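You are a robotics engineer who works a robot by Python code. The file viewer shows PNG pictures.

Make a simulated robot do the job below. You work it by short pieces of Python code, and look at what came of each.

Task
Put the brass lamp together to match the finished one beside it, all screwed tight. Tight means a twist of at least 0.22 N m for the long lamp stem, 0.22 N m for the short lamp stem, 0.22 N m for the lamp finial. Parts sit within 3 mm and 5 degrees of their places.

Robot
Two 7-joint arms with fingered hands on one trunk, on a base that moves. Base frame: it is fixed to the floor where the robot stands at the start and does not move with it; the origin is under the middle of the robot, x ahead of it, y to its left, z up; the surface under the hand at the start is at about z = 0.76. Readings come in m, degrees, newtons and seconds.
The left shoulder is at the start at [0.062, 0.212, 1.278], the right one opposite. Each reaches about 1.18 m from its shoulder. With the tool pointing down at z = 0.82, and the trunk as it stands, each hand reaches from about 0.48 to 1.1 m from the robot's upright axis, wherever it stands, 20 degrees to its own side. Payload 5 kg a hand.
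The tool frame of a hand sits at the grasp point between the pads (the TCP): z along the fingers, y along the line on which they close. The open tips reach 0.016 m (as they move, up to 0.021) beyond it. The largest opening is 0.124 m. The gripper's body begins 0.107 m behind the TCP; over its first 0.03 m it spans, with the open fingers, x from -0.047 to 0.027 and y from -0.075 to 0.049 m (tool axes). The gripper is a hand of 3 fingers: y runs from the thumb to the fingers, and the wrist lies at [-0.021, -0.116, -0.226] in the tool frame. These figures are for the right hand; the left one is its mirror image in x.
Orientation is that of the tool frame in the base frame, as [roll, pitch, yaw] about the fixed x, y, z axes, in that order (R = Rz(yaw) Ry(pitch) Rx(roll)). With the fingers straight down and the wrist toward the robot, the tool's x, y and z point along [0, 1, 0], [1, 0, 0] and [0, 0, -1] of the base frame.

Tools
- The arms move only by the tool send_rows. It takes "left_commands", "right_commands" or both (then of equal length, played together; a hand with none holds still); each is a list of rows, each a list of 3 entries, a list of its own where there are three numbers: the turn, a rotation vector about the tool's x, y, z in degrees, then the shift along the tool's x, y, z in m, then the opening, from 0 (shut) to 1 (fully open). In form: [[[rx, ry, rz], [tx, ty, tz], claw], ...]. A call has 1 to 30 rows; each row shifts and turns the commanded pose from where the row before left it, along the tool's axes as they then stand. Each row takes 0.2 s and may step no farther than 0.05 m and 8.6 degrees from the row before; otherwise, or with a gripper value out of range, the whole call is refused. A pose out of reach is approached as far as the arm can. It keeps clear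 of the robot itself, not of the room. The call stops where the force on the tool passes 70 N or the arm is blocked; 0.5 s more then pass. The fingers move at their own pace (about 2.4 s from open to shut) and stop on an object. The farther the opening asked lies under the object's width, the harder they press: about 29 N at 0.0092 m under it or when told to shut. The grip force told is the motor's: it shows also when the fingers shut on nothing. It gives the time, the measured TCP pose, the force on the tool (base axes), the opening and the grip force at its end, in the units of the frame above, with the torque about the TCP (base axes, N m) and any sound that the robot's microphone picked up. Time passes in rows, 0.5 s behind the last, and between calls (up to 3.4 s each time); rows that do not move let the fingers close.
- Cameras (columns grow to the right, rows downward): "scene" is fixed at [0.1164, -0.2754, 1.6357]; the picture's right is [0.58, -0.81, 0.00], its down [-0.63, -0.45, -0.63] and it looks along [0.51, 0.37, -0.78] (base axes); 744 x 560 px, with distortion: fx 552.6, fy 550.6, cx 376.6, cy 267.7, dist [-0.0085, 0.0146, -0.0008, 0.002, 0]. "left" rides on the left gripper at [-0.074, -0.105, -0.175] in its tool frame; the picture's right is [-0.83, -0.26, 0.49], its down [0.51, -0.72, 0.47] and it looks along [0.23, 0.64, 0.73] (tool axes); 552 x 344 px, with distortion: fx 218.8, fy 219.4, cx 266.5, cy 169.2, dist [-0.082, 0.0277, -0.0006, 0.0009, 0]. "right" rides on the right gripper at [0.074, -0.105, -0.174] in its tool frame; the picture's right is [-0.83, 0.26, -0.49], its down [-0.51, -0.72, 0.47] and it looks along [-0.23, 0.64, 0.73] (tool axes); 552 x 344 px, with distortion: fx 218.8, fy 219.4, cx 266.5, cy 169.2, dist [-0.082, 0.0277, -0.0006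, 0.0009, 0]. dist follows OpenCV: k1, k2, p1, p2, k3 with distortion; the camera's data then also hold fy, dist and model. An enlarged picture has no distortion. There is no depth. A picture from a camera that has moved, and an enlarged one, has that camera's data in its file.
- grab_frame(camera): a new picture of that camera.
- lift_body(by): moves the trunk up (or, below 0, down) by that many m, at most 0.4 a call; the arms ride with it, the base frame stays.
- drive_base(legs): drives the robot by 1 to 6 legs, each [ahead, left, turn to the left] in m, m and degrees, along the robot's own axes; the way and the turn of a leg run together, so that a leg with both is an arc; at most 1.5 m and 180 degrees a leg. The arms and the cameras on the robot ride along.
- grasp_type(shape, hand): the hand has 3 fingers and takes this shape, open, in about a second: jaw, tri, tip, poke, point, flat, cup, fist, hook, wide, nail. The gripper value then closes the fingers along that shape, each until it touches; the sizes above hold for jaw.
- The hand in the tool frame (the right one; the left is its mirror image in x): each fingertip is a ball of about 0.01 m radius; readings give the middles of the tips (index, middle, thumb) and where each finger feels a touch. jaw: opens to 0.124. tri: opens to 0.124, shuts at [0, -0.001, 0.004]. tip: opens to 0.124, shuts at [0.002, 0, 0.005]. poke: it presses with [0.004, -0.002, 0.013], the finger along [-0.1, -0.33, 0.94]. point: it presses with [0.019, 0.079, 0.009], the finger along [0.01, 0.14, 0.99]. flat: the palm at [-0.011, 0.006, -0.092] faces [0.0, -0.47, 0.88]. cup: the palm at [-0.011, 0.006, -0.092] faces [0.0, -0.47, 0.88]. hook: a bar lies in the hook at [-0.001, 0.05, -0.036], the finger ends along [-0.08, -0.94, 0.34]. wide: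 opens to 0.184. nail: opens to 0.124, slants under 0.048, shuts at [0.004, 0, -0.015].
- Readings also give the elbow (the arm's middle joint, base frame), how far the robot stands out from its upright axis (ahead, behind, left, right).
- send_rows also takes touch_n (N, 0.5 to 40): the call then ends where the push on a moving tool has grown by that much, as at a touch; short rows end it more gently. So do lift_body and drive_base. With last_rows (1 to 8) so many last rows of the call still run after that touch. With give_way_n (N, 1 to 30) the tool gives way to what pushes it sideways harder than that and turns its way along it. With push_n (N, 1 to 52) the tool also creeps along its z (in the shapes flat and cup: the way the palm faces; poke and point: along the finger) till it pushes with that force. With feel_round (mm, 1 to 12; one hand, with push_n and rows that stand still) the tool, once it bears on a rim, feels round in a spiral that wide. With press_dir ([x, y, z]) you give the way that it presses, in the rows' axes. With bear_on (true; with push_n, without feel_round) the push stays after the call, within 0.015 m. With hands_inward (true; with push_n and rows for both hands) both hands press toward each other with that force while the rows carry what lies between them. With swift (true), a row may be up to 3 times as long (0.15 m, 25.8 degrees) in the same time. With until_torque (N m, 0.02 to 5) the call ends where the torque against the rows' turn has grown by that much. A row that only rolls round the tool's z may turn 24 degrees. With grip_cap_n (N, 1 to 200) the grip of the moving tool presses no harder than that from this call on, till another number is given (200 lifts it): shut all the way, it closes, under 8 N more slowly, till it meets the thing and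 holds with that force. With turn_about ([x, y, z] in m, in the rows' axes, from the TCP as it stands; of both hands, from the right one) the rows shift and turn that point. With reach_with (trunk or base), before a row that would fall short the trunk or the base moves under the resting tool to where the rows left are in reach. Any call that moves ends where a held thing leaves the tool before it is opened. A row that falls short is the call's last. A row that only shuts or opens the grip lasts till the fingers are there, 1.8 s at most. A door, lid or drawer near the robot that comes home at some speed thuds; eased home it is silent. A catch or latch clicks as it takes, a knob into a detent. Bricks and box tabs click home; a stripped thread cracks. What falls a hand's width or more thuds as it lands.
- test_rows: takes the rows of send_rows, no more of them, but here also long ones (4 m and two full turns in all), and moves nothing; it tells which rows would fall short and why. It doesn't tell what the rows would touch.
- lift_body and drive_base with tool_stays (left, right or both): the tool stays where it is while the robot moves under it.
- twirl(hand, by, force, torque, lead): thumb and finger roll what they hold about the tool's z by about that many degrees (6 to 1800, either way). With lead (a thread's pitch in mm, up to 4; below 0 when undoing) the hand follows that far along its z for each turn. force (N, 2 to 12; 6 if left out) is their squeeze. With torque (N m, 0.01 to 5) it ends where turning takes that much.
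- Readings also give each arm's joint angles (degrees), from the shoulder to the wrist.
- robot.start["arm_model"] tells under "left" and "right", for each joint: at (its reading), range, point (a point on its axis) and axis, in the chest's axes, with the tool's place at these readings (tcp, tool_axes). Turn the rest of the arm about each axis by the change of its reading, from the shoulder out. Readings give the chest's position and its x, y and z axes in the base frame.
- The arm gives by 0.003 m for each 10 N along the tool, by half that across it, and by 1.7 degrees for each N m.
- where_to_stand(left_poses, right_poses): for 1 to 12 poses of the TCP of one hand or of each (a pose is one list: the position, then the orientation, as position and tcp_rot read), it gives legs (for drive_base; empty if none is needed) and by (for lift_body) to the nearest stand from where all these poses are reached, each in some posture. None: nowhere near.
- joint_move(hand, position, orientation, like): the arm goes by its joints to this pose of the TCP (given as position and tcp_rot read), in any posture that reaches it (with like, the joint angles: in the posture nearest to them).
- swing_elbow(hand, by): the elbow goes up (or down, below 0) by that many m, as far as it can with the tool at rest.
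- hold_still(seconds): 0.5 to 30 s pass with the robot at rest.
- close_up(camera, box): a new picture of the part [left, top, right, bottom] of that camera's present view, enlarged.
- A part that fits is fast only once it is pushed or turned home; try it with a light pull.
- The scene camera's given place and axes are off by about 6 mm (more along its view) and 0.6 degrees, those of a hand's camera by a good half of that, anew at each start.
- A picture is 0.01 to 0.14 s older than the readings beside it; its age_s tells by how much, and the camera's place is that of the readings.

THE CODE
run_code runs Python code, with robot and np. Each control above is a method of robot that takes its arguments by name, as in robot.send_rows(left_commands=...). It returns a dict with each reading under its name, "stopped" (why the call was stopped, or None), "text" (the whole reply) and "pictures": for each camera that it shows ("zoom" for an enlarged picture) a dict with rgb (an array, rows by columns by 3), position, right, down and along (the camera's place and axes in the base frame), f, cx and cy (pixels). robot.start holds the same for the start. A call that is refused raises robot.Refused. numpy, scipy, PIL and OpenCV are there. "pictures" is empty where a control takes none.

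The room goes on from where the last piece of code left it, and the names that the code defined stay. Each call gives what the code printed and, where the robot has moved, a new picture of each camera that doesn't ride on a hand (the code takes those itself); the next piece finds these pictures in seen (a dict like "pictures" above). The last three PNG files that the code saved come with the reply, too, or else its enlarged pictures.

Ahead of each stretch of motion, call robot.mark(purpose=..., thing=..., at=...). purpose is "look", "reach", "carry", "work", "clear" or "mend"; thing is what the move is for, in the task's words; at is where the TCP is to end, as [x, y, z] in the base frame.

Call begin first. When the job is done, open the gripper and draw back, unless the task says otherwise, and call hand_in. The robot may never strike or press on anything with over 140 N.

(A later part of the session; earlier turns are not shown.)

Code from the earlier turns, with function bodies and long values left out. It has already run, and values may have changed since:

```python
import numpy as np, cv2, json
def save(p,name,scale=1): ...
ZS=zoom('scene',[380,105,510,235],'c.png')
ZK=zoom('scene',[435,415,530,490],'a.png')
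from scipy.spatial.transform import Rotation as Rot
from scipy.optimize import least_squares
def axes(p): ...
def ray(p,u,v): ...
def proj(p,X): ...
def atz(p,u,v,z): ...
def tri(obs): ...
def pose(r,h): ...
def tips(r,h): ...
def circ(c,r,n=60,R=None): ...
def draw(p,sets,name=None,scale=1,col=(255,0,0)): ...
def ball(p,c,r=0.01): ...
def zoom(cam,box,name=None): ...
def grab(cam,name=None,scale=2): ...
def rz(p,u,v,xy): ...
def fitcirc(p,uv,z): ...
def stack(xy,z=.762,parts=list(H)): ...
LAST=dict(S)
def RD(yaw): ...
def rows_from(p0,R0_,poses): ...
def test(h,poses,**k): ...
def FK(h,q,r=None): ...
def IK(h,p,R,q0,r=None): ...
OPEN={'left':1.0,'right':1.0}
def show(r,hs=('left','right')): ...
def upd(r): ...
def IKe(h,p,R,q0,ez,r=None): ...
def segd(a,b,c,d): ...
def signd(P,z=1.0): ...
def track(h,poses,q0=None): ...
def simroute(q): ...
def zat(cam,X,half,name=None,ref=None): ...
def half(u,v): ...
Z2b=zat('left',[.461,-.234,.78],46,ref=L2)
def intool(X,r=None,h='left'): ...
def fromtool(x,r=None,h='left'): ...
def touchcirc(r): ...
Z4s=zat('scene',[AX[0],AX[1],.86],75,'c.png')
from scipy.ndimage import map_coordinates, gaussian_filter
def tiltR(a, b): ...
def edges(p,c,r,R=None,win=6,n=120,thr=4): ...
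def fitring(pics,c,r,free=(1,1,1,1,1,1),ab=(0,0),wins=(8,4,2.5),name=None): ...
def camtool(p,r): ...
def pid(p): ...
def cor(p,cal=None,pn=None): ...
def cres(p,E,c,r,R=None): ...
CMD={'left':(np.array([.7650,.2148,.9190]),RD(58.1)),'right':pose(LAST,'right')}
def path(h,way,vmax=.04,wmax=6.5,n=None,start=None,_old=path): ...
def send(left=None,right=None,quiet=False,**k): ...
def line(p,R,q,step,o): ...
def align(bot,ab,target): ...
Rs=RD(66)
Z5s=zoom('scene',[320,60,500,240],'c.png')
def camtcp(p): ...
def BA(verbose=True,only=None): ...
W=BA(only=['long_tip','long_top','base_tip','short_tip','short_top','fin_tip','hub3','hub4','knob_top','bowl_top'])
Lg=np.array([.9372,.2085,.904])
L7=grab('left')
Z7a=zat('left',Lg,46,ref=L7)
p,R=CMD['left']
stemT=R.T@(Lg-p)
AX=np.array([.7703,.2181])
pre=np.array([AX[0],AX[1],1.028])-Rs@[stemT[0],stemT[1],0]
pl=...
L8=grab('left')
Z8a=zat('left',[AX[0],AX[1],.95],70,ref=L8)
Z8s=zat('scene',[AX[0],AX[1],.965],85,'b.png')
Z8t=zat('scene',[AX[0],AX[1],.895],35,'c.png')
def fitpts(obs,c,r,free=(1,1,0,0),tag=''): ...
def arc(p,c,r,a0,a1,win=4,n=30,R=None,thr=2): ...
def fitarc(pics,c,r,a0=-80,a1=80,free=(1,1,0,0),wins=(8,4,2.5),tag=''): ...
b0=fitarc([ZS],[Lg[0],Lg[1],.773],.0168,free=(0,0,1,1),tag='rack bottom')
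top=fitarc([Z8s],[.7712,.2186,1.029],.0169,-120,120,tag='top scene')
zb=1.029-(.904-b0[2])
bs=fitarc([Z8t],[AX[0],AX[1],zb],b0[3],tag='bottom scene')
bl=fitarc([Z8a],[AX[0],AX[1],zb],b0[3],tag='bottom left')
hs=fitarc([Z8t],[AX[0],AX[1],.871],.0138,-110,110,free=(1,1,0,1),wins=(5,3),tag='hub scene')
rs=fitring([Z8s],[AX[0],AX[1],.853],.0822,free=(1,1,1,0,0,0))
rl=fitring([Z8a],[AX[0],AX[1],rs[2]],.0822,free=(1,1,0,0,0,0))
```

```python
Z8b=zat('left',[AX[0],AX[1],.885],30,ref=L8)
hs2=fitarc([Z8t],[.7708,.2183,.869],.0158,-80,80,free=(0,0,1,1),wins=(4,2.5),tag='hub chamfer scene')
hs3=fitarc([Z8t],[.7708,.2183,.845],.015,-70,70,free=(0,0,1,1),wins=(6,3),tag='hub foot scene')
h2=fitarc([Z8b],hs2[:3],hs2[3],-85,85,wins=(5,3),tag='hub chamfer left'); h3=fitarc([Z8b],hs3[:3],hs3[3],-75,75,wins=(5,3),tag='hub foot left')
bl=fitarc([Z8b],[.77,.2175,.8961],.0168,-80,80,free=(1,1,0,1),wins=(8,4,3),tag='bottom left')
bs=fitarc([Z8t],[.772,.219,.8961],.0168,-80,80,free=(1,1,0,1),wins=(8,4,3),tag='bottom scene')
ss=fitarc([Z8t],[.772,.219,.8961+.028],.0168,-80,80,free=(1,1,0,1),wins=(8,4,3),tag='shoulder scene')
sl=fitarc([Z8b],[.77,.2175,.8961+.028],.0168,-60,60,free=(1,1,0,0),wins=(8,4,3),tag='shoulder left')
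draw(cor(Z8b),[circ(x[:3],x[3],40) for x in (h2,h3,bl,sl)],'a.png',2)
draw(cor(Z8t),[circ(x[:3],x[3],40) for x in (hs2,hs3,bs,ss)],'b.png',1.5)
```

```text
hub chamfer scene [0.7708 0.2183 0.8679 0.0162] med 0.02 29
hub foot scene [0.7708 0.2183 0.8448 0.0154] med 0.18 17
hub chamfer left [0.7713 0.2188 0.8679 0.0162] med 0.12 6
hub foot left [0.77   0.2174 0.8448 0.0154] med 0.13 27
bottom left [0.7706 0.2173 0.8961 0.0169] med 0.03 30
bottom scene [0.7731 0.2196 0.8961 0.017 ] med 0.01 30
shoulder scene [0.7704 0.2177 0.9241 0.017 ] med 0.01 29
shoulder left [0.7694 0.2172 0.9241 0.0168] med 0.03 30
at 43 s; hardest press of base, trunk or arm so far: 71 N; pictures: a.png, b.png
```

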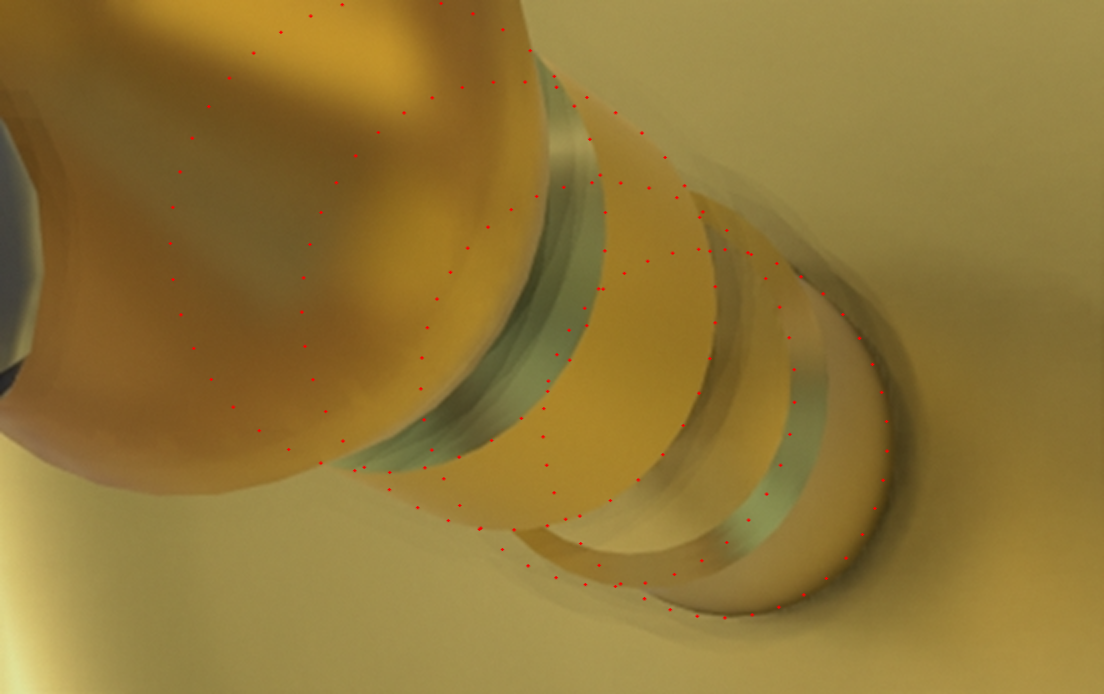

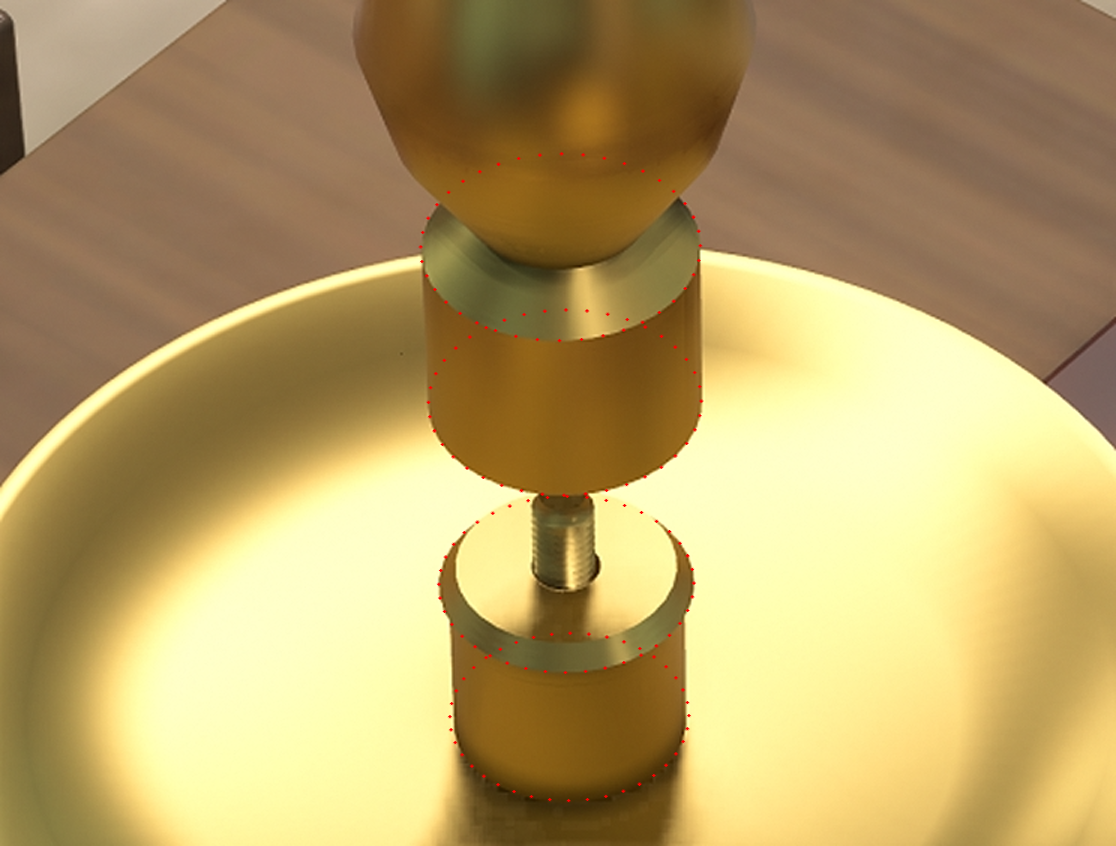

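```python
p,R=CMD['left']; q=p+[.0002,.0004,-.010]
pl=line(p,R,q,.005,0)+line(q,R,q-[0,0,.018],.002,0)
r=send(left=pl,touch_n=3.5)
Z9t=zat('scene',[AX[0],AX[1],.895],35,'a.png')
L9=grab('left'); print(camtcp(L9))
fitarc([Z9t],[AX[0],AX[1],LAST['left_position'][2]-.1025],.017,-80,80,free=(0,0,1,1),wins=(12,5,3),tag='shoulder z')
```

```text
left read-cmd mm [ 0.1 -0.1  6.1] deg [0.03 0.31 0.4 ]
t 45.5 stopped stopped in row 11 (left hand): the force on the tool changed by as much as was asked; the commanded pose now lies on the row's line, as far along as the tool got
left [0.7707, 0.2187, 1.0061] [-179.7, 0.1, 66.4] F [-2.5, 0.1, -6.4] T [-0.02, -0.03, -0.01] gap 0.0286 grip 22.3 
   tips [[-0.0022, 0.0215, 0.0052], [0.0125, -0.0024, -0.0707], [-0.0009, -0.0252, 0.0036]] q [69.9, 42.4, -34.4, 104.9, 53.0, -81.5, 15.0]
   left_touch [[-0.0019, 0.0165, 0.0045], None, [-0.0029, -0.0165, 0.0031]]
   left joints allow a turn about the tool's z of [190.0, -150.0]
   hardest press of base, trunk or arm so far 71 N
   stops so far 1
   stopped in row 11 (left hand) the force on the tool changed by as much as was asked; the commanded pose now lies on the row's line, as far along as the tool got
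[0.7701 0.2183 1.0056]
shoulder z [0.7703 0.2181 0.9026 0.0171] med 0.07 28
at 46 s; hardest press of base, trunk or arm so far: 71 N; pictures: scene, a.png
```

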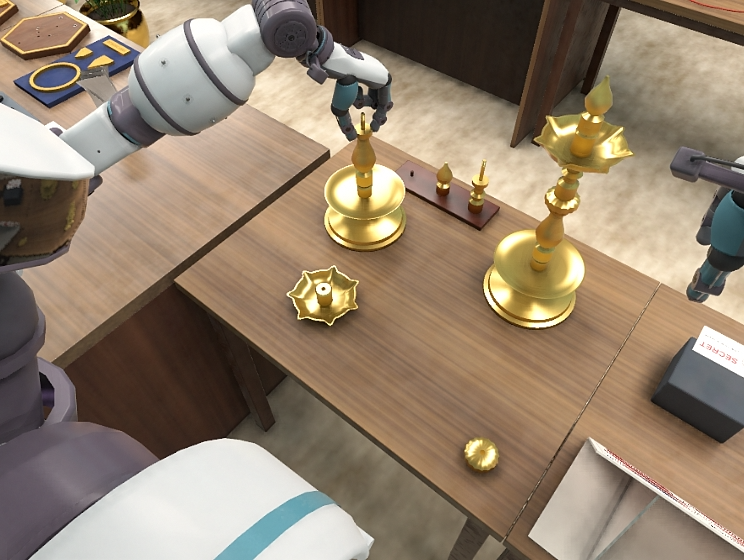

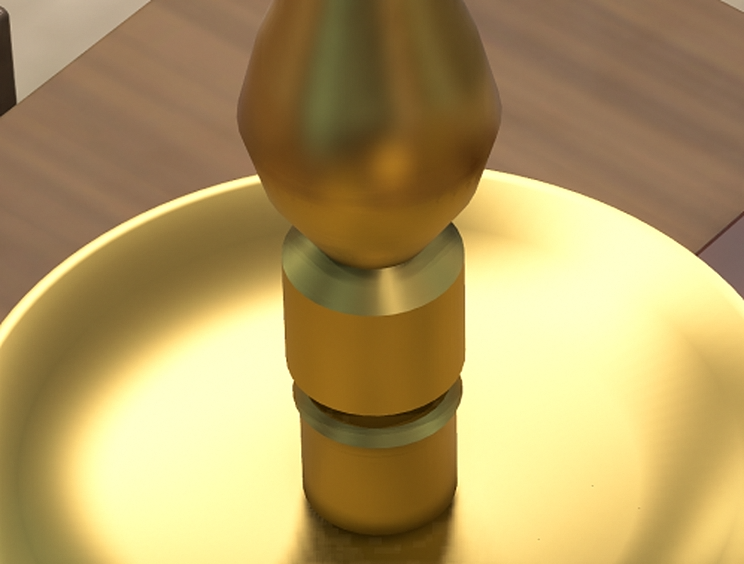

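```python
robot.mark(purpose='work',thing='long lamp stem',at=[float(AX[0]),float(AX[1]),1.0])
r=upd(robot.twirl(hand='left',by=720,force=8,torque=0.3,lead=1.25)); show(r,['left'])
Z9t=zat('scene',[AX[0],AX[1],.895],35,'a.png'); Z9s=zat('scene',[AX[0],AX[1],1.01],35,'b.png')
fitarc([Z9t],[AX[0],AX[1],.9005],.017,-80,80,free=(0,0,1,1),wins=(14,5,3),tag='shoulder z')
```

```text
t 85.4 stopped None
left [0.772, 0.2192, 1.0051] [-179.7, 0.1, 66.4] F [-0.1, -0.3, 0.4] T [0.02, -0.01, 0.02] gap 0.0386 grip 0.0 
   tips [[-0.0048, 0.0271, 0.0054], [0.0126, -0.0028, -0.0612], [0.0012, -0.0309, 0.0034]] q [69.8, 42.4, -34.4, 104.7, 52.9, -81.3, 14.9]
   hardest press of base, trunk or arm so far 71 N
   stops so far 1
   fingers rolled 718.0
   strokes 20
shoulder z [0.7703 0.2181 0.8989 0.0172] med 0.06 29
at 85 s; hardest press of base, trunk or arm so far: 71 N; pictures: scene, a.png, b.png
```

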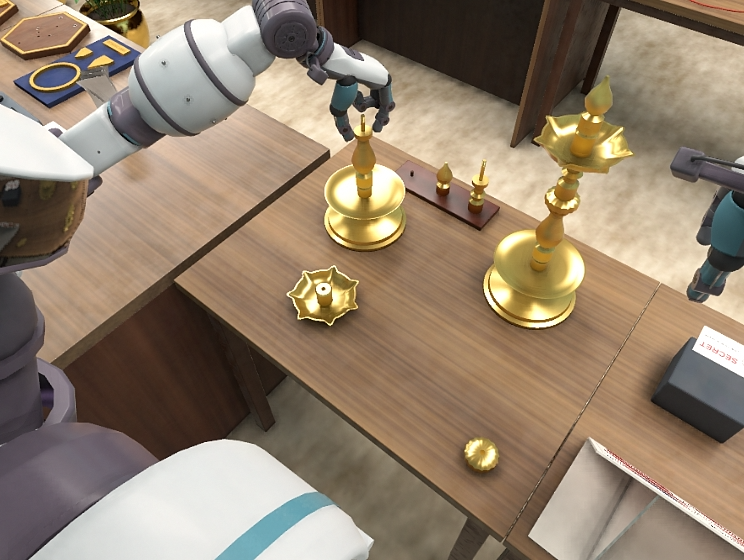

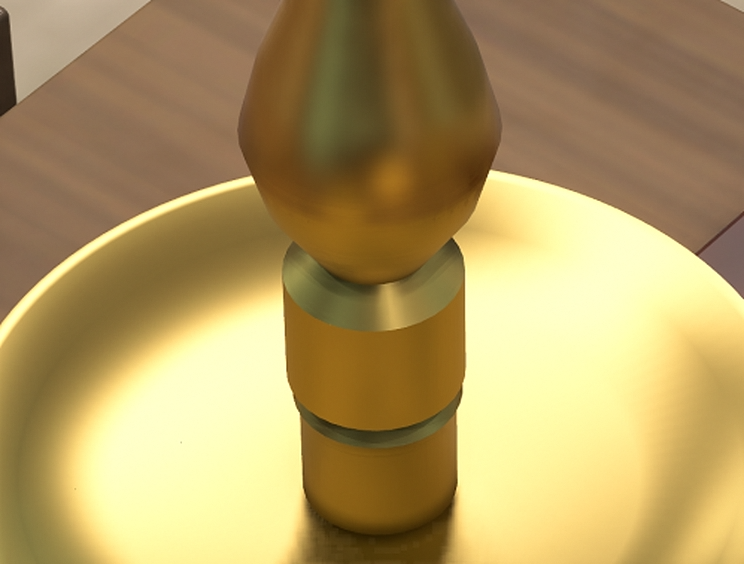

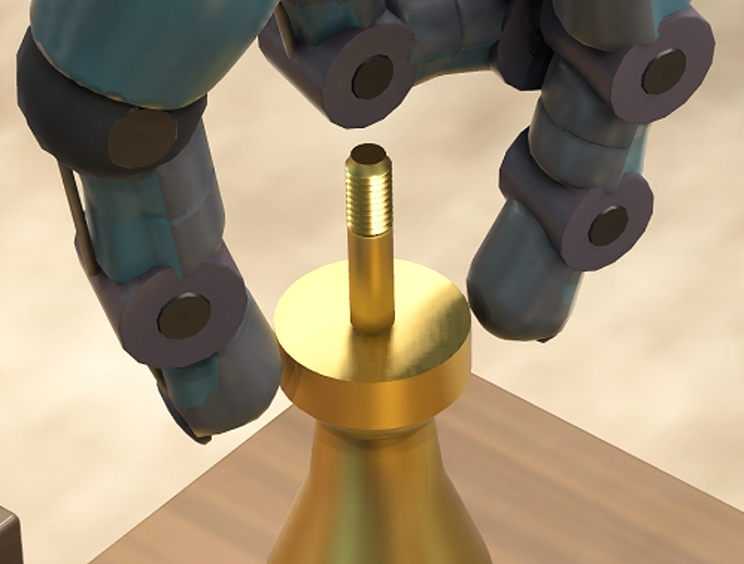

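```python
r=upd(robot.twirl(hand='left',by=1000,force=10,torque=0.3,lead=2.0)); show(r,['left']); print(r['text'][-700:])
Z9t=zat('scene',[AX[0],AX[1],.895],35,'a.png'); Z9s=zat('scene',[AX[0],AX[1],1.01],35,'b.png')
fitarc([Z9t],[AX[0],AX[1],.8965],.017,-80,80,free=(0,0,1,1),wins=(10,5,3),tag='shoulder z')
```

```text
t 147.0 stopped None
left [0.7702, 0.217, 1.0018] [-179.9, -0.1, 66.2] F [-1.3, -2.1, 6.8] T [0.15, -0.09, 0.01] gap 0.0367 grip 0.0 
   tips [[-0.0064, 0.0271, 0.0046], [0.0113, -0.0022, -0.0627], [0.0038, -0.0304, 0.0028]] q [69.6, 42.4, -34.6, 104.8, 52.5, -81.0, 14.8]
   left_mean force [-0.34, 0.68, 0.12]
   left_touch [None, [0.013, 0.0034, -0.0322], None]
   right_mean force [0.1, 0.11, -0.12]
   hardest press of base, trunk or arm so far 71 N
   stops so far 1
   fingers rolled 990.0
   strokes 30
ht_mean force: [0.1, 0.11, -0.12]
right_wrist_torque: [0.01, 0.0, 0.02]
right_finger_gap: 0.0605
right_gripper_force: 0.2
right_shape: jaw
right_fingertips: [[0.0075, 0.0398, 0.0059], [-0.0147, 0.04, 0.0049], [0.0009, -0.0405, 0.0027]]
right_joint angles: [75.6, 68.7, -26.9, 124.7, -110.9, 91.1, -142.1]
right_elbow: [0.2312, -0.6538, 1.1889]
trunk travel left (down, up): [-0.469, 0.094]
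robot x, y, heading: [-0.0023, 0.0007, -0.1]
stands out: [0.83, 0.26, 0.616, 0.746]
chest position: [0.0428, 0.0001, 1.2863]
chest axes: [[0.9166, 0.0002, -0.3998], [0.0, 1.0, 0.0004], [0.3998, -0.0004, 0.9166]]
hardest press of base, trunk or arm so far: 71 N
stops so far: 1
fingers rolled: 990.0
strokes: 30
shoulder z [0.7703 0.2181 0.8821 0.0146] med 0.0 2
at 147 s; hardest press of base, trunk or arm so far: 71 N; pictures: scene, a.png, b.png
```

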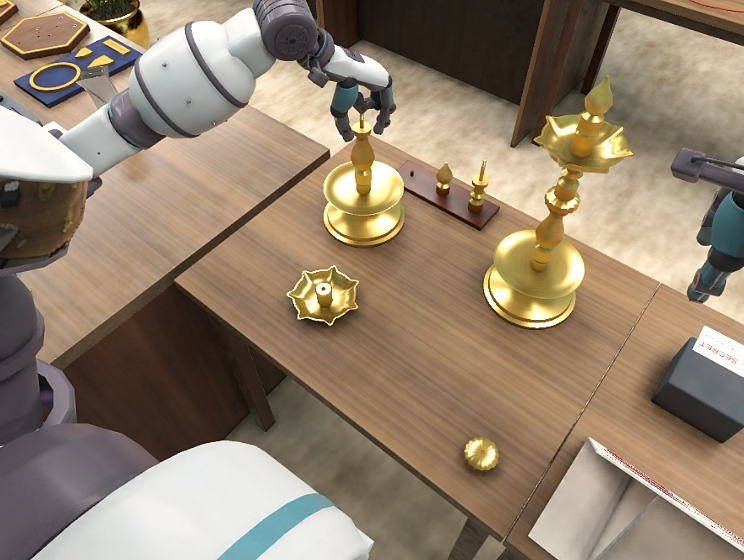

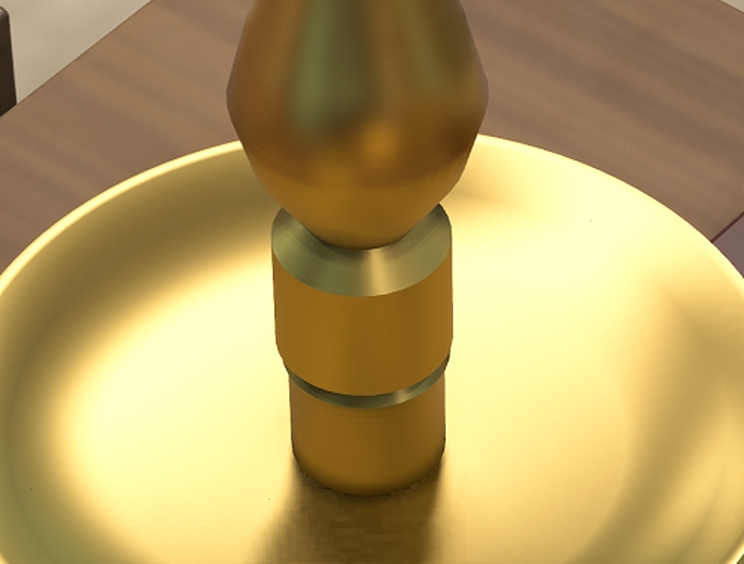

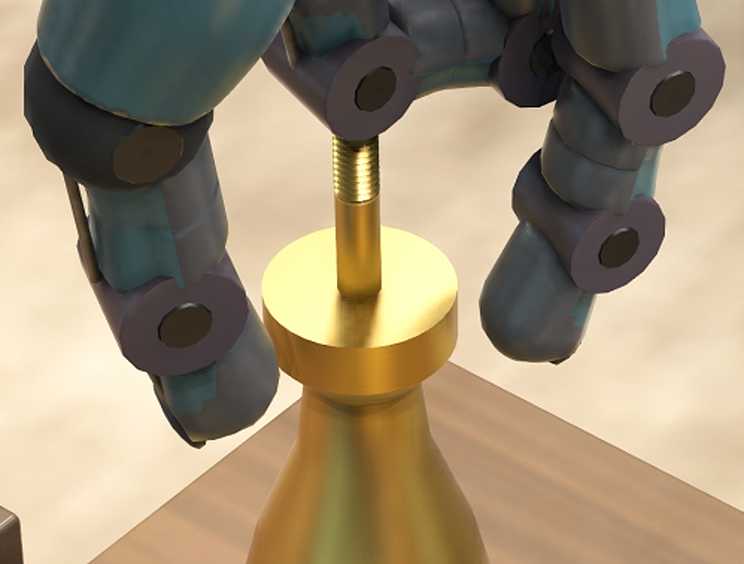

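```python
Z10=zoom('scene',[300,100,430,255],'a.png'); L10=grab('left'); Z10l=zoom('left',[215,165,395,330]); save(Z10l,'b.png',2)
Z10r=zoom('right',[0,0,130,130]); save(Z10r,'c.png',2)
xo=fitarc([Z8s,Z5s,Z4s],[.7703,.218,.762],.088,-70,70,free=(1,1,0,1),tag='base before')
xn=fitarc([Z10],[.776,.225,.762],xo[3],-70,70,wins=(14,6,3),tag='base now')
print(atz(cor(Z9s),359,288,1.000),atz(cor(Z9s),359,288,1.002))
print(camtcp(L10))
```

```text
base before [0.761  0.2111 0.762  0.0808] med 0.27 12
base now [0.7775 0.2257 0.762  0.0808] med 0.25 17
[0.7781 0.2272 1.    ] [0.7761 0.2256 1.002 ]
[0.7703 0.2175 1.001 ]
at 147 s; hardest press of base, trunk or arm so far: 71 N; pictures: a.png, b.png, c.png
```

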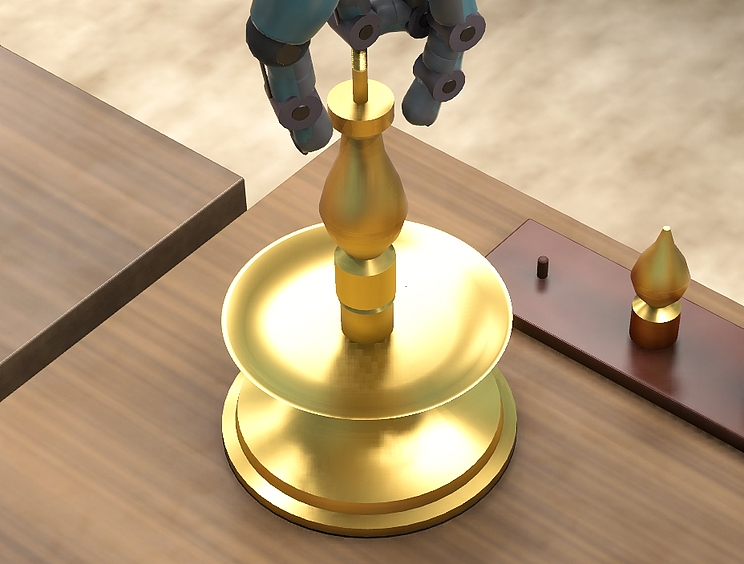

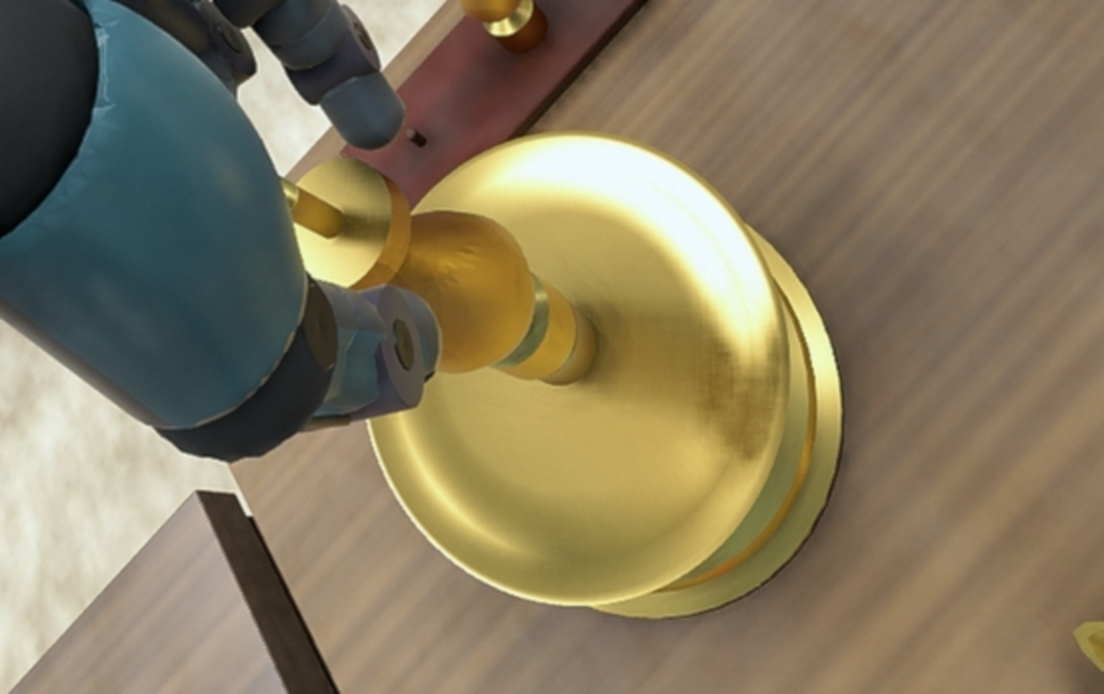

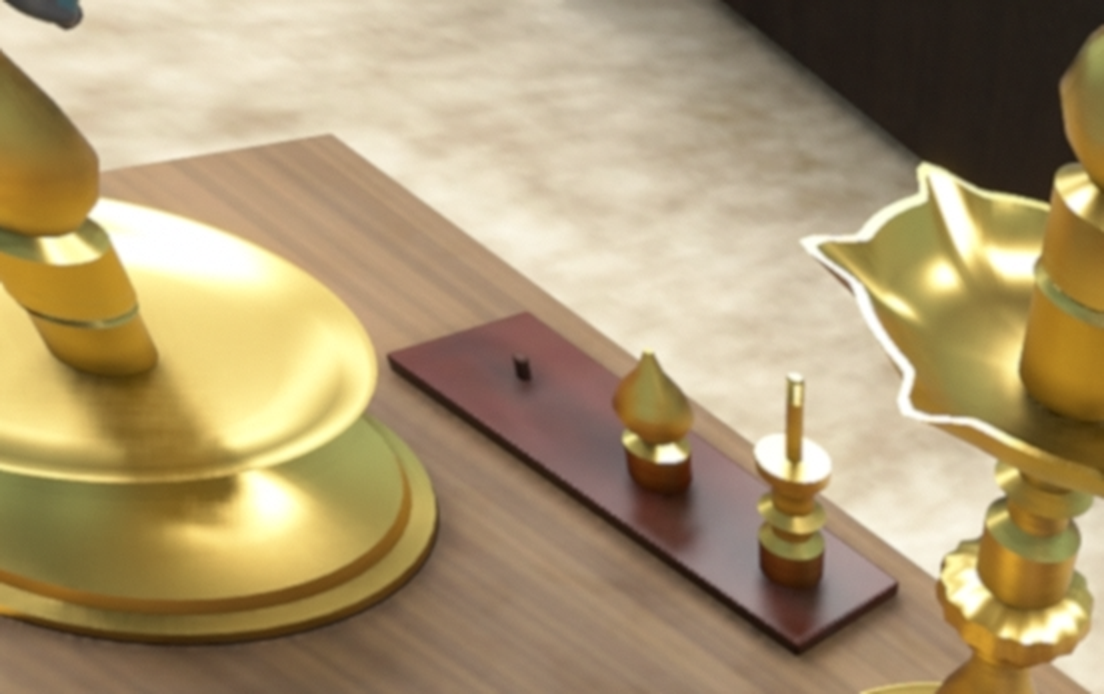

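```python
h=fitarc([Z9t],[.7778,.2262,.8679],.0162,-60,60,wins=(8,4,2.5),tag='hub chamfer')
rs=fitring([Z10],[.778,.2265,.8526],.0822,free=(1,1,0,0,0,0))
sh=fitarc([Z9t],[h[0]-.0003,h[1]-.0001,.897],.017,-80,80,free=(0,0,1,1),wins=(10,5,3),tag='shoulder z')
tp=fitarc([Z9s],[h[0],h[1],1.0005],.0169,-100,100,free=(1,1,0,0),wins=(10,5,3),tag='top')
tp=fitarc([Z9s],[h[0]-.0003,h[1]-.0001,1.0005],.0169,-100,100,free=(0,0,1,0),wins=(10,5,3),tag='top')
draw(cor(Z9t),[circ(x[:3],x[3],40) for x in (h,sh)],'a.png')
ZFL=zat('scene',[.805,-.152,.885],35,'b.png')
fr=fitring([zat('scene',[.805,-.152,.85],70)],[.805,-.152,.8526],.0822,free=(1,1,0,0,0,0),wins=(16,8,4,3))
hf=fitarc([ZFL],[fr[0],fr[1],.8679],.0162,-60,60,wins=(8,4,2.5),tag='model hub chamfer')
sf=fitarc([ZFL],[hf[0],hf[1],.897],.017,-80,80,free=(0,0,1,1),wins=(10,5,3),tag='model shoulder z')
draw(cor(ZFL),[circ(x[:3],x[3],40) for x in (hf,sf)],'b.png')
```

```text
hub chamfer [0.7783 0.2266 0.8679 0.0162] med 0.05 30
ring c [0.7786 0.2269 0.8526] r 0.0822 tilt deg [0. 0.] n 100 med 0.05
shoulder z [0.778  0.2265 0.8974 0.0172] med 0.1 28
top [0.7781 0.2272 1.0005 0.0169] med 0.04 30
top [0.778  0.2265 1.0009 0.0169] med 0.3 23
ring c [ 0.8044 -0.1524  0.8526] r 0.0822 tilt deg [0. 0.] n 93 med 0.11
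model hub chamfer [ 0.8041 -0.1524  0.8679  0.0162] med 0.06 29
model shoulder z [ 0.8041 -0.1524  0.897   0.017 ] med 0.05 30
at 147 s; hardest press of base, trunk or arm so far: 71 N; pictures: a.png, b.png
```

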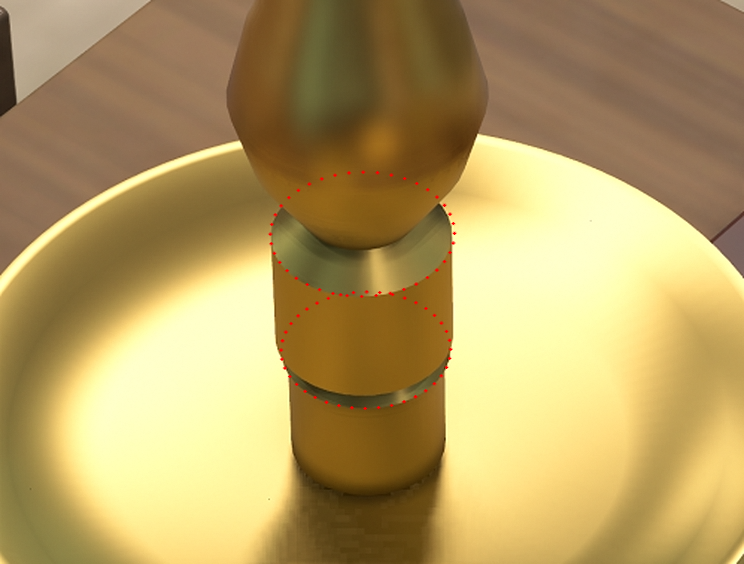

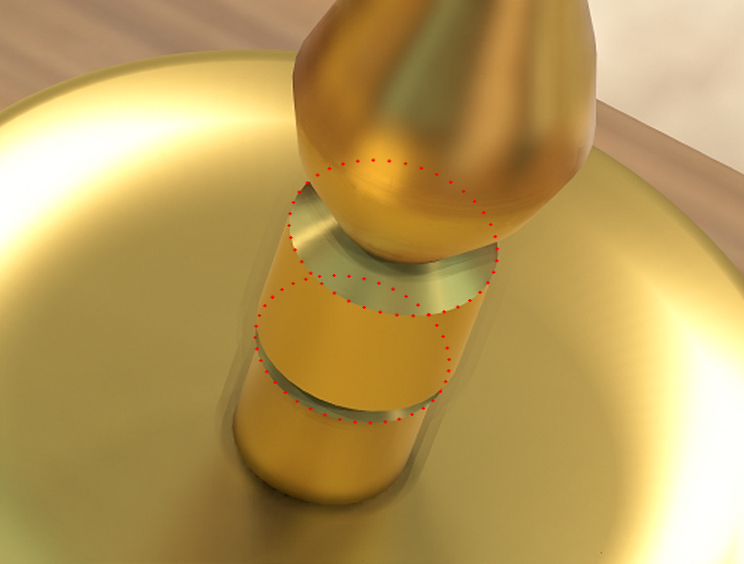

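```python
AX=np.array([.7781,.2267])
CMD['left']=(np.array([.7703,.2175,1.0000]),RD(66.2)); OPEN['left']=.31; p,R=CMD['left']
g=np.array([AX[0],AX[1],1.0002])-R@[-.002,0,0]
robot.mark(purpose='mend',thing='long lamp stem',at=[float(a) for a in g])
pl=[(p+[0,0,.005],R,.33),((p+g)/2+[0,0,.006],R,.33),(g+[0,0,.004],R,.33),(g,R,.33)]
r=send(left=pl)
L11=grab('left'); Z11a=zat('left',[AX[0],AX[1],1.0007],46,ref=L11); print(camtcp(L11),intool([AX[0],AX[1],1.0007]))
draw(cor(Z11a),[circ([AX[0],AX[1],1.0007],.017)],'a.png',2); Z11s=zat('scene',[AX[0],AX[1],1.01],35,'b.png')
```

```text
left read-cmd mm [ 1.6  0.9 -1.3] deg [-0.14  0.17  0.1 ]
t 148.3 stopped None
left [0.7805, 0.2294, 0.9989] [-179.9, 0.2, 66.3] F [-0.1, 0.1, 0.5] T [-0.06, -0.03, -0.03] gap 0.041 grip 0.1 
   tips [[-0.001, 0.0296, 0.0046], [0.0129, -0.0035, -0.0557], [-0.0002, -0.0311, 0.0028]] q [69.8, 42.5, -34.2, 102.9, 53.3, -80.3, 13.2]
   left joints allow a turn about the tool's z of [180.0, -150.0]
   hardest press of base, trunk or arm so far 71 N
   stops so far 1
[0.7805 0.2297 1.0003] [-0.0034 -0.0011 -0.0018]
at 148 s; hardest press of base, trunk or arm so far: 71 N; pictures: scene, a.png, b.png
```

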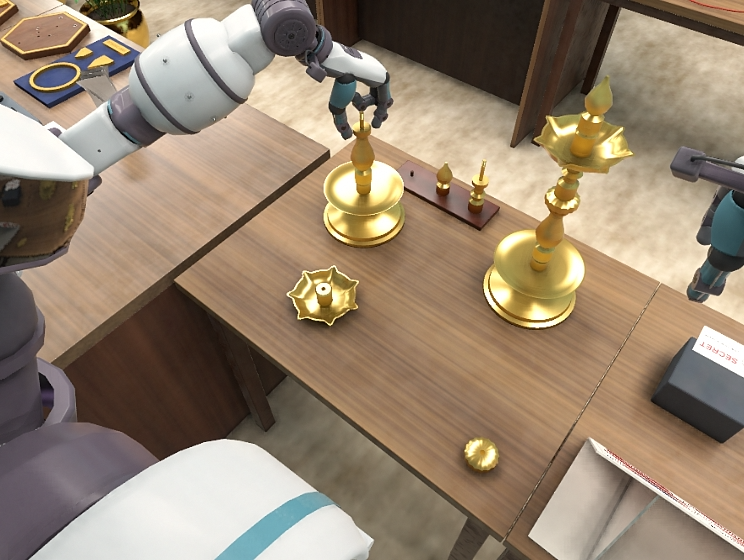

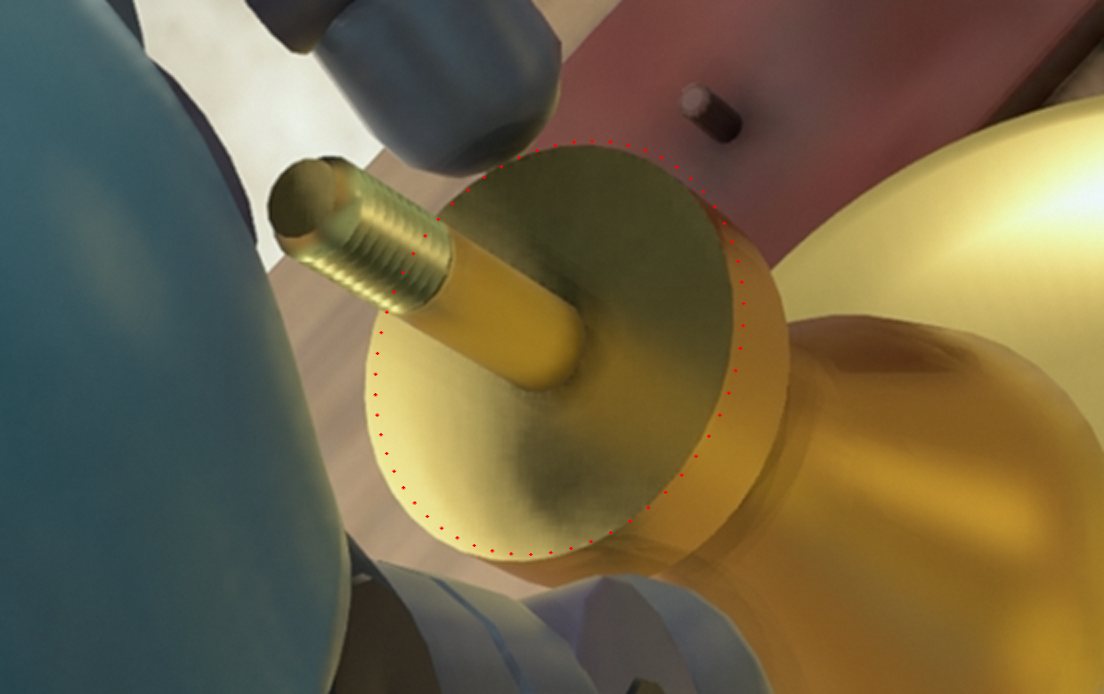

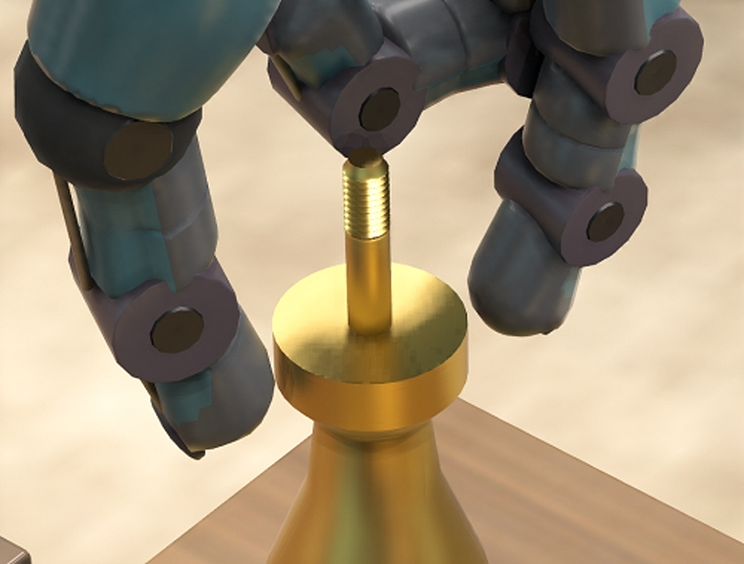

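```python
CMD['left']=(np.array([.7802,.2293,.9998]),RD(66.2)); p,R=CMD['left']
p=p+R@[-.001,-.001,0]
robot.mark(purpose='work',thing='long lamp stem',at=[float(a) for a in p])
r=send(left=[(p,R,0),(p,R,0),(p,R,0)],grip_cap_n=200)
def turnrows(n,step,ctr):
    p,R=CMD['left']; out=[]
    for i in range(n):
        Q=Rot.from_euler('z',-step*(i+1),degrees=True).as_matrix(); c=np.array([ctr[0],ctr[1],p[2]])
        out.append((c+Q@(p-c),Q@R,0))
    return out
pl=[(p,R,0)]*4+turnrows(24,2.5,AX)
print([ (q.round(0),P[3].round(2)) for q,e,P in track('left',pl)][-1])
r=send(left=pl,push_n=15,until_torque=0.3); print(r['text'][-500:])
Z12=zoom('scene',[300,100,430,255],'a.png')
```

```text
left read-cmd mm [ 0.7 -0.4 -1.5] deg [-0.01  0.22  0.1 ]
t 149.4 stopped None
left [0.7796, 0.2284, 0.9983] [-179.8, 0.1, 66.3] F [1.9, 0.7, 0.8] T [-0.03, -0.03, 0.05] gap 0.0289 grip 27.2 
   tips [[-0.0016, 0.0229, 0.0052], [0.0125, -0.0048, -0.0602], [0.0002, -0.0241, 0.0025]] q [69.6, 42.7, -34.1, 103.2, 53.3, -80.3, 13.3]
   left_mean force [0.02, 0.7, 0.05]
   left_touch [[-0.0025, 0.0165, 0.0055], None, [-0.0016, -0.0176, 0.0027]]
   right_mean force [-0.01, -0.06, 0.12]
   left joints allow a turn about the tool's z of [180.0, -150.0]
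   hardest press of base, trunk or arm so far 71 N
   stops so far 1
(array([ 78.,  38., -36.,  82.,  87., -92., -53.]), array([0.4 , 0.49, 1.07]))
left read-cmd mm [ 0.7  3.4 -1.3] deg [-0.41 -0.55 41.2 ]
t 154.2 stopped stopped in row 13 (left hand): the torque grew by the amount asked; the commanded pose is now the measured one
left [0.781, 0.2305, 0.9985] [179.4, -0.3, 47.4] F [0.2, 1.5, 1.3] T [0.0, -0.01, 0.3] gap 0.0266 grip 28.8 
   tips [[-0.0038, 0.0229, 0.0049], [0.0141, -0.003, -0.0727], [-0.0034, -0.0247, 0.0022]] q [70.8, 42.9, -33.6, 98.0, 66.3, -77.7, -8.9]
   left_touch [[-0.0047, 0.0167, 0.0057], None, [-0.0045, -0.0159, 0.0021]]
   left joints allow a turn about the tool's z of [160.0, -90.0]
   hardest press of base, trunk or arm so far 71 N
   stops so far 1
   stopped in row 13 (left hand) the torque grew by the amount asked; the commanded pose is now the measured one
.1875]
left joints allow a turn about the tool's z of: [160.0, -90.0]
trunk travel left (down, up): [-0.469, 0.094]
robot x, y, heading: [-0.0023, 0.0006, -0.1]
stands out: [0.838, 0.26, 0.62, 0.746]
chest position: [0.0435, 0.0004, 1.2872]
chest axes: [[0.9163, -0.0001, -0.4005], [0.0001, 1.0, 0.0], [0.4005, 0.0, 0.9163]]
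hardest press of base, trunk or arm so far: 71 N
stops so far: 1
stopped in row 13 (left hand): the torque grew by the amount asked; the commanded pose is now the measured one
at 154 s; hardest press of base, trunk or arm so far: 71 N; pictures: scene, a.png
```

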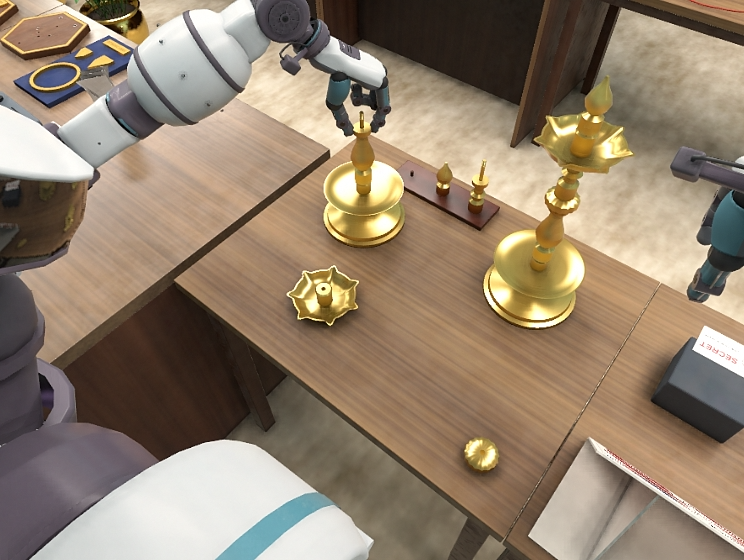

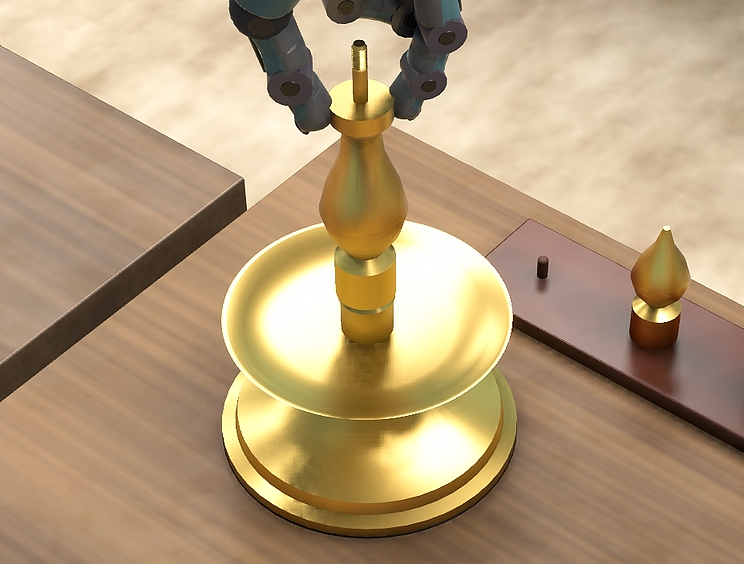

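```python
K=W['knob_top']
e1=[half(*q) for q in[(517,111),(658,109),(795,144),(903,213),(963,309),(961,416),(895,513),(773,583),(617,611),(464,600),(336,549),(249,472),(215,382),(227,293),(286,213),(388,146)]]
e2=[(237,272),(277,189),(368,164),(459,211),(496,306),(459,393),(363,419),(272,368)]
k1=fitpts([(Z2b,e1),(ZK,e2)],[K[0],K[1],.776],.027,free=(1,1,1,1),tag='rim top')
k2=fitpts([(Z2b,[half(*q) for q in[(606,670),(457,655),(337,607),(749,642),(890,552)]])],[k1[0],k1[1],.768],k1[3],free=(0,0,1,0),tag='rim low')
p,R=CMD['left']; Rk=RD(38)
kT=np.array([.0035,.001,0]); pre=np.array([K[0],K[1],.84])-Rk@kT
pl=path('left',[(p+[0,0,.055],R,.5),([.66,.08,1.05],RD(44),.8),([.50,-.17,.94],RD(39),1),([pre[0]+.003,pre[1]+.008,.875],Rk,1),(pre,Rk,1)],vmax=.042)
o=track('left',pl); print(len(pl))
for a,(q,e,P) in list(zip(pl,o))[::3]+[(pl[-1],o[-1])]: print(a[0].round(3),q.round(0),round(e,1),P[3].round(2),P[5].round(2))
print(test('left',pl+[(pre-[0,0,.062],Rk,1)])['text'])
```

```text
rim top [ 0.4624 -0.2356  0.7774  0.0271] rms 0.13 24
rim low [ 0.4624 -0.2356  0.7658  0.0271] rms 0.1 5
19
[0.781 0.23  1.012] [ 72.  43. -33.  98.  67. -79.  -8.] 0.0 [0.35 0.52 1.06] [0.71 0.33 1.24]
[0.737 0.178 1.053] [ 74.  42. -34. 106.  66. -83.  -1.] 0.0 [0.36 0.52 1.06] [0.67 0.27 1.28]
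[0.66  0.081 1.05 ] [ 73.  38. -38. 118.  61. -87.  11.] 0.0 [0.38 0.49 1.04] [0.6  0.18 1.28]
[ 0.593 -0.02   1.026] [ 72.  30. -45. 125.  53. -90.  21.] 0.0 [0.4  0.43 1.01] [0.53 0.08 1.25]
[ 0.534 -0.116  0.976] [ 69.  21. -55. 127.  41. -91.  27.] 0.0 [0.4  0.36 0.97] [ 0.48 -0.01  1.2 ]
[ 0.477 -0.205  0.911] [ 65.  13. -65. 124.  30. -89.  31.] 0.0 [0.38 0.29 0.93] [ 0.42 -0.1   1.14]
[ 0.459 -0.237  0.84 ] [ 60.  12. -71. 119.  23. -83.  31.] 0.0 [0.36 0.28 0.91] [ 0.4  -0.13  1.07]
[ 0.459 -0.237  0.84 ] [ 60.  12. -71. 119.  23. -83.  31.] 0.0 [0.36 0.28 0.91] [ 0.4  -0.13  1.07]
every row is in reach
left fingertips at the last pose, as now bent (base frame): [[0.466, -0.254, 0.772], [0.463, -0.223, 0.849], [0.438, -0.216, 0.774]]
at 154 s; hardest press of base, trunk or arm so far: 71 N; pictures: scene
```

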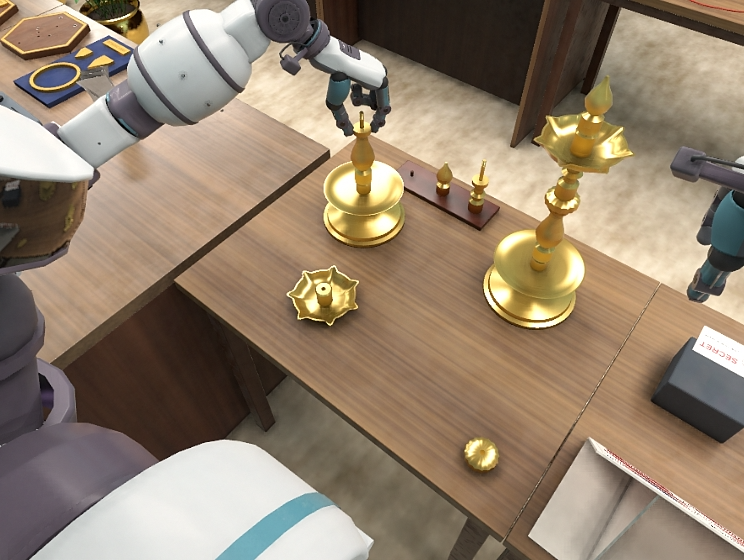

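```python
p,R=CMD['left']
robot.mark(purpose='clear',thing='long lamp stem',at=[float(p[0]),float(p[1]),1.055])
r=send(left=[(p,R,.38)],quiet=True)
pl=path('left',[(p+[0,0,.025],R,.4),(p+[-.002,-.002,.06],RD(47),.5),([.66,.08,1.05],RD(44),.8),([.50,-.17,.94],RD(39),1),([pre[0]+.003,pre[1]+.008,.875],Rk,1),(pre,Rk,1)],vmax=.042)
robot.mark(purpose='reach',thing='ribbed lamp knob',at=[float(pre[0]),float(pre[1]),.778])
r=send(left=pl,quiet=True)
r=upd(robot.grasp_type(shape='jaw',hand='left')); show(r,['left']); OPEN['left']=1.0
L12=grab('left','a.png'); Z12a=zat('left',K,46,ref=L12); draw(cor(Z12a),[circ(k1[:3],k1[3]),K],'b.png',2); print(camtcp(L12),CMD['left'][0])
Z12s=zat('scene',[AX[0],AX[1],1.01],35,'c.png')
```

```text
left read-cmd mm [-0.7  0.7 -1.2] deg [ 0.14  0.01 -0.5 ]
left read-cmd mm [-2.7  3.2 -0.7] deg [ 0.02  0.14 -0.4 ]
t 161.0 stopped None
left [0.4563, -0.2339, 0.8396] [180.0, 0.1, 37.6] F [0.4, 0.7, 0.1] T [0.0, 0.0, -0.03] gap 0.1151 grip 0.0 
   tips [[-0.008, 0.0657, 0.0054], [0.0155, 0.0685, 0.0051], [-0.0003, -0.0717, 0.002]] q [60.5, 12.5, -70.8, 119.4, 23.2, -83.0, 31.4]
   hardest press of base, trunk or arm so far 71 N
   stops so far 1
[ 0.4552 -0.234   0.8398] [ 0.459 -0.237  0.84 ]
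at 164 s; hardest press of base, trunk or arm so far: 71 N; pictures: scene, a.png, b.png, c.png
```

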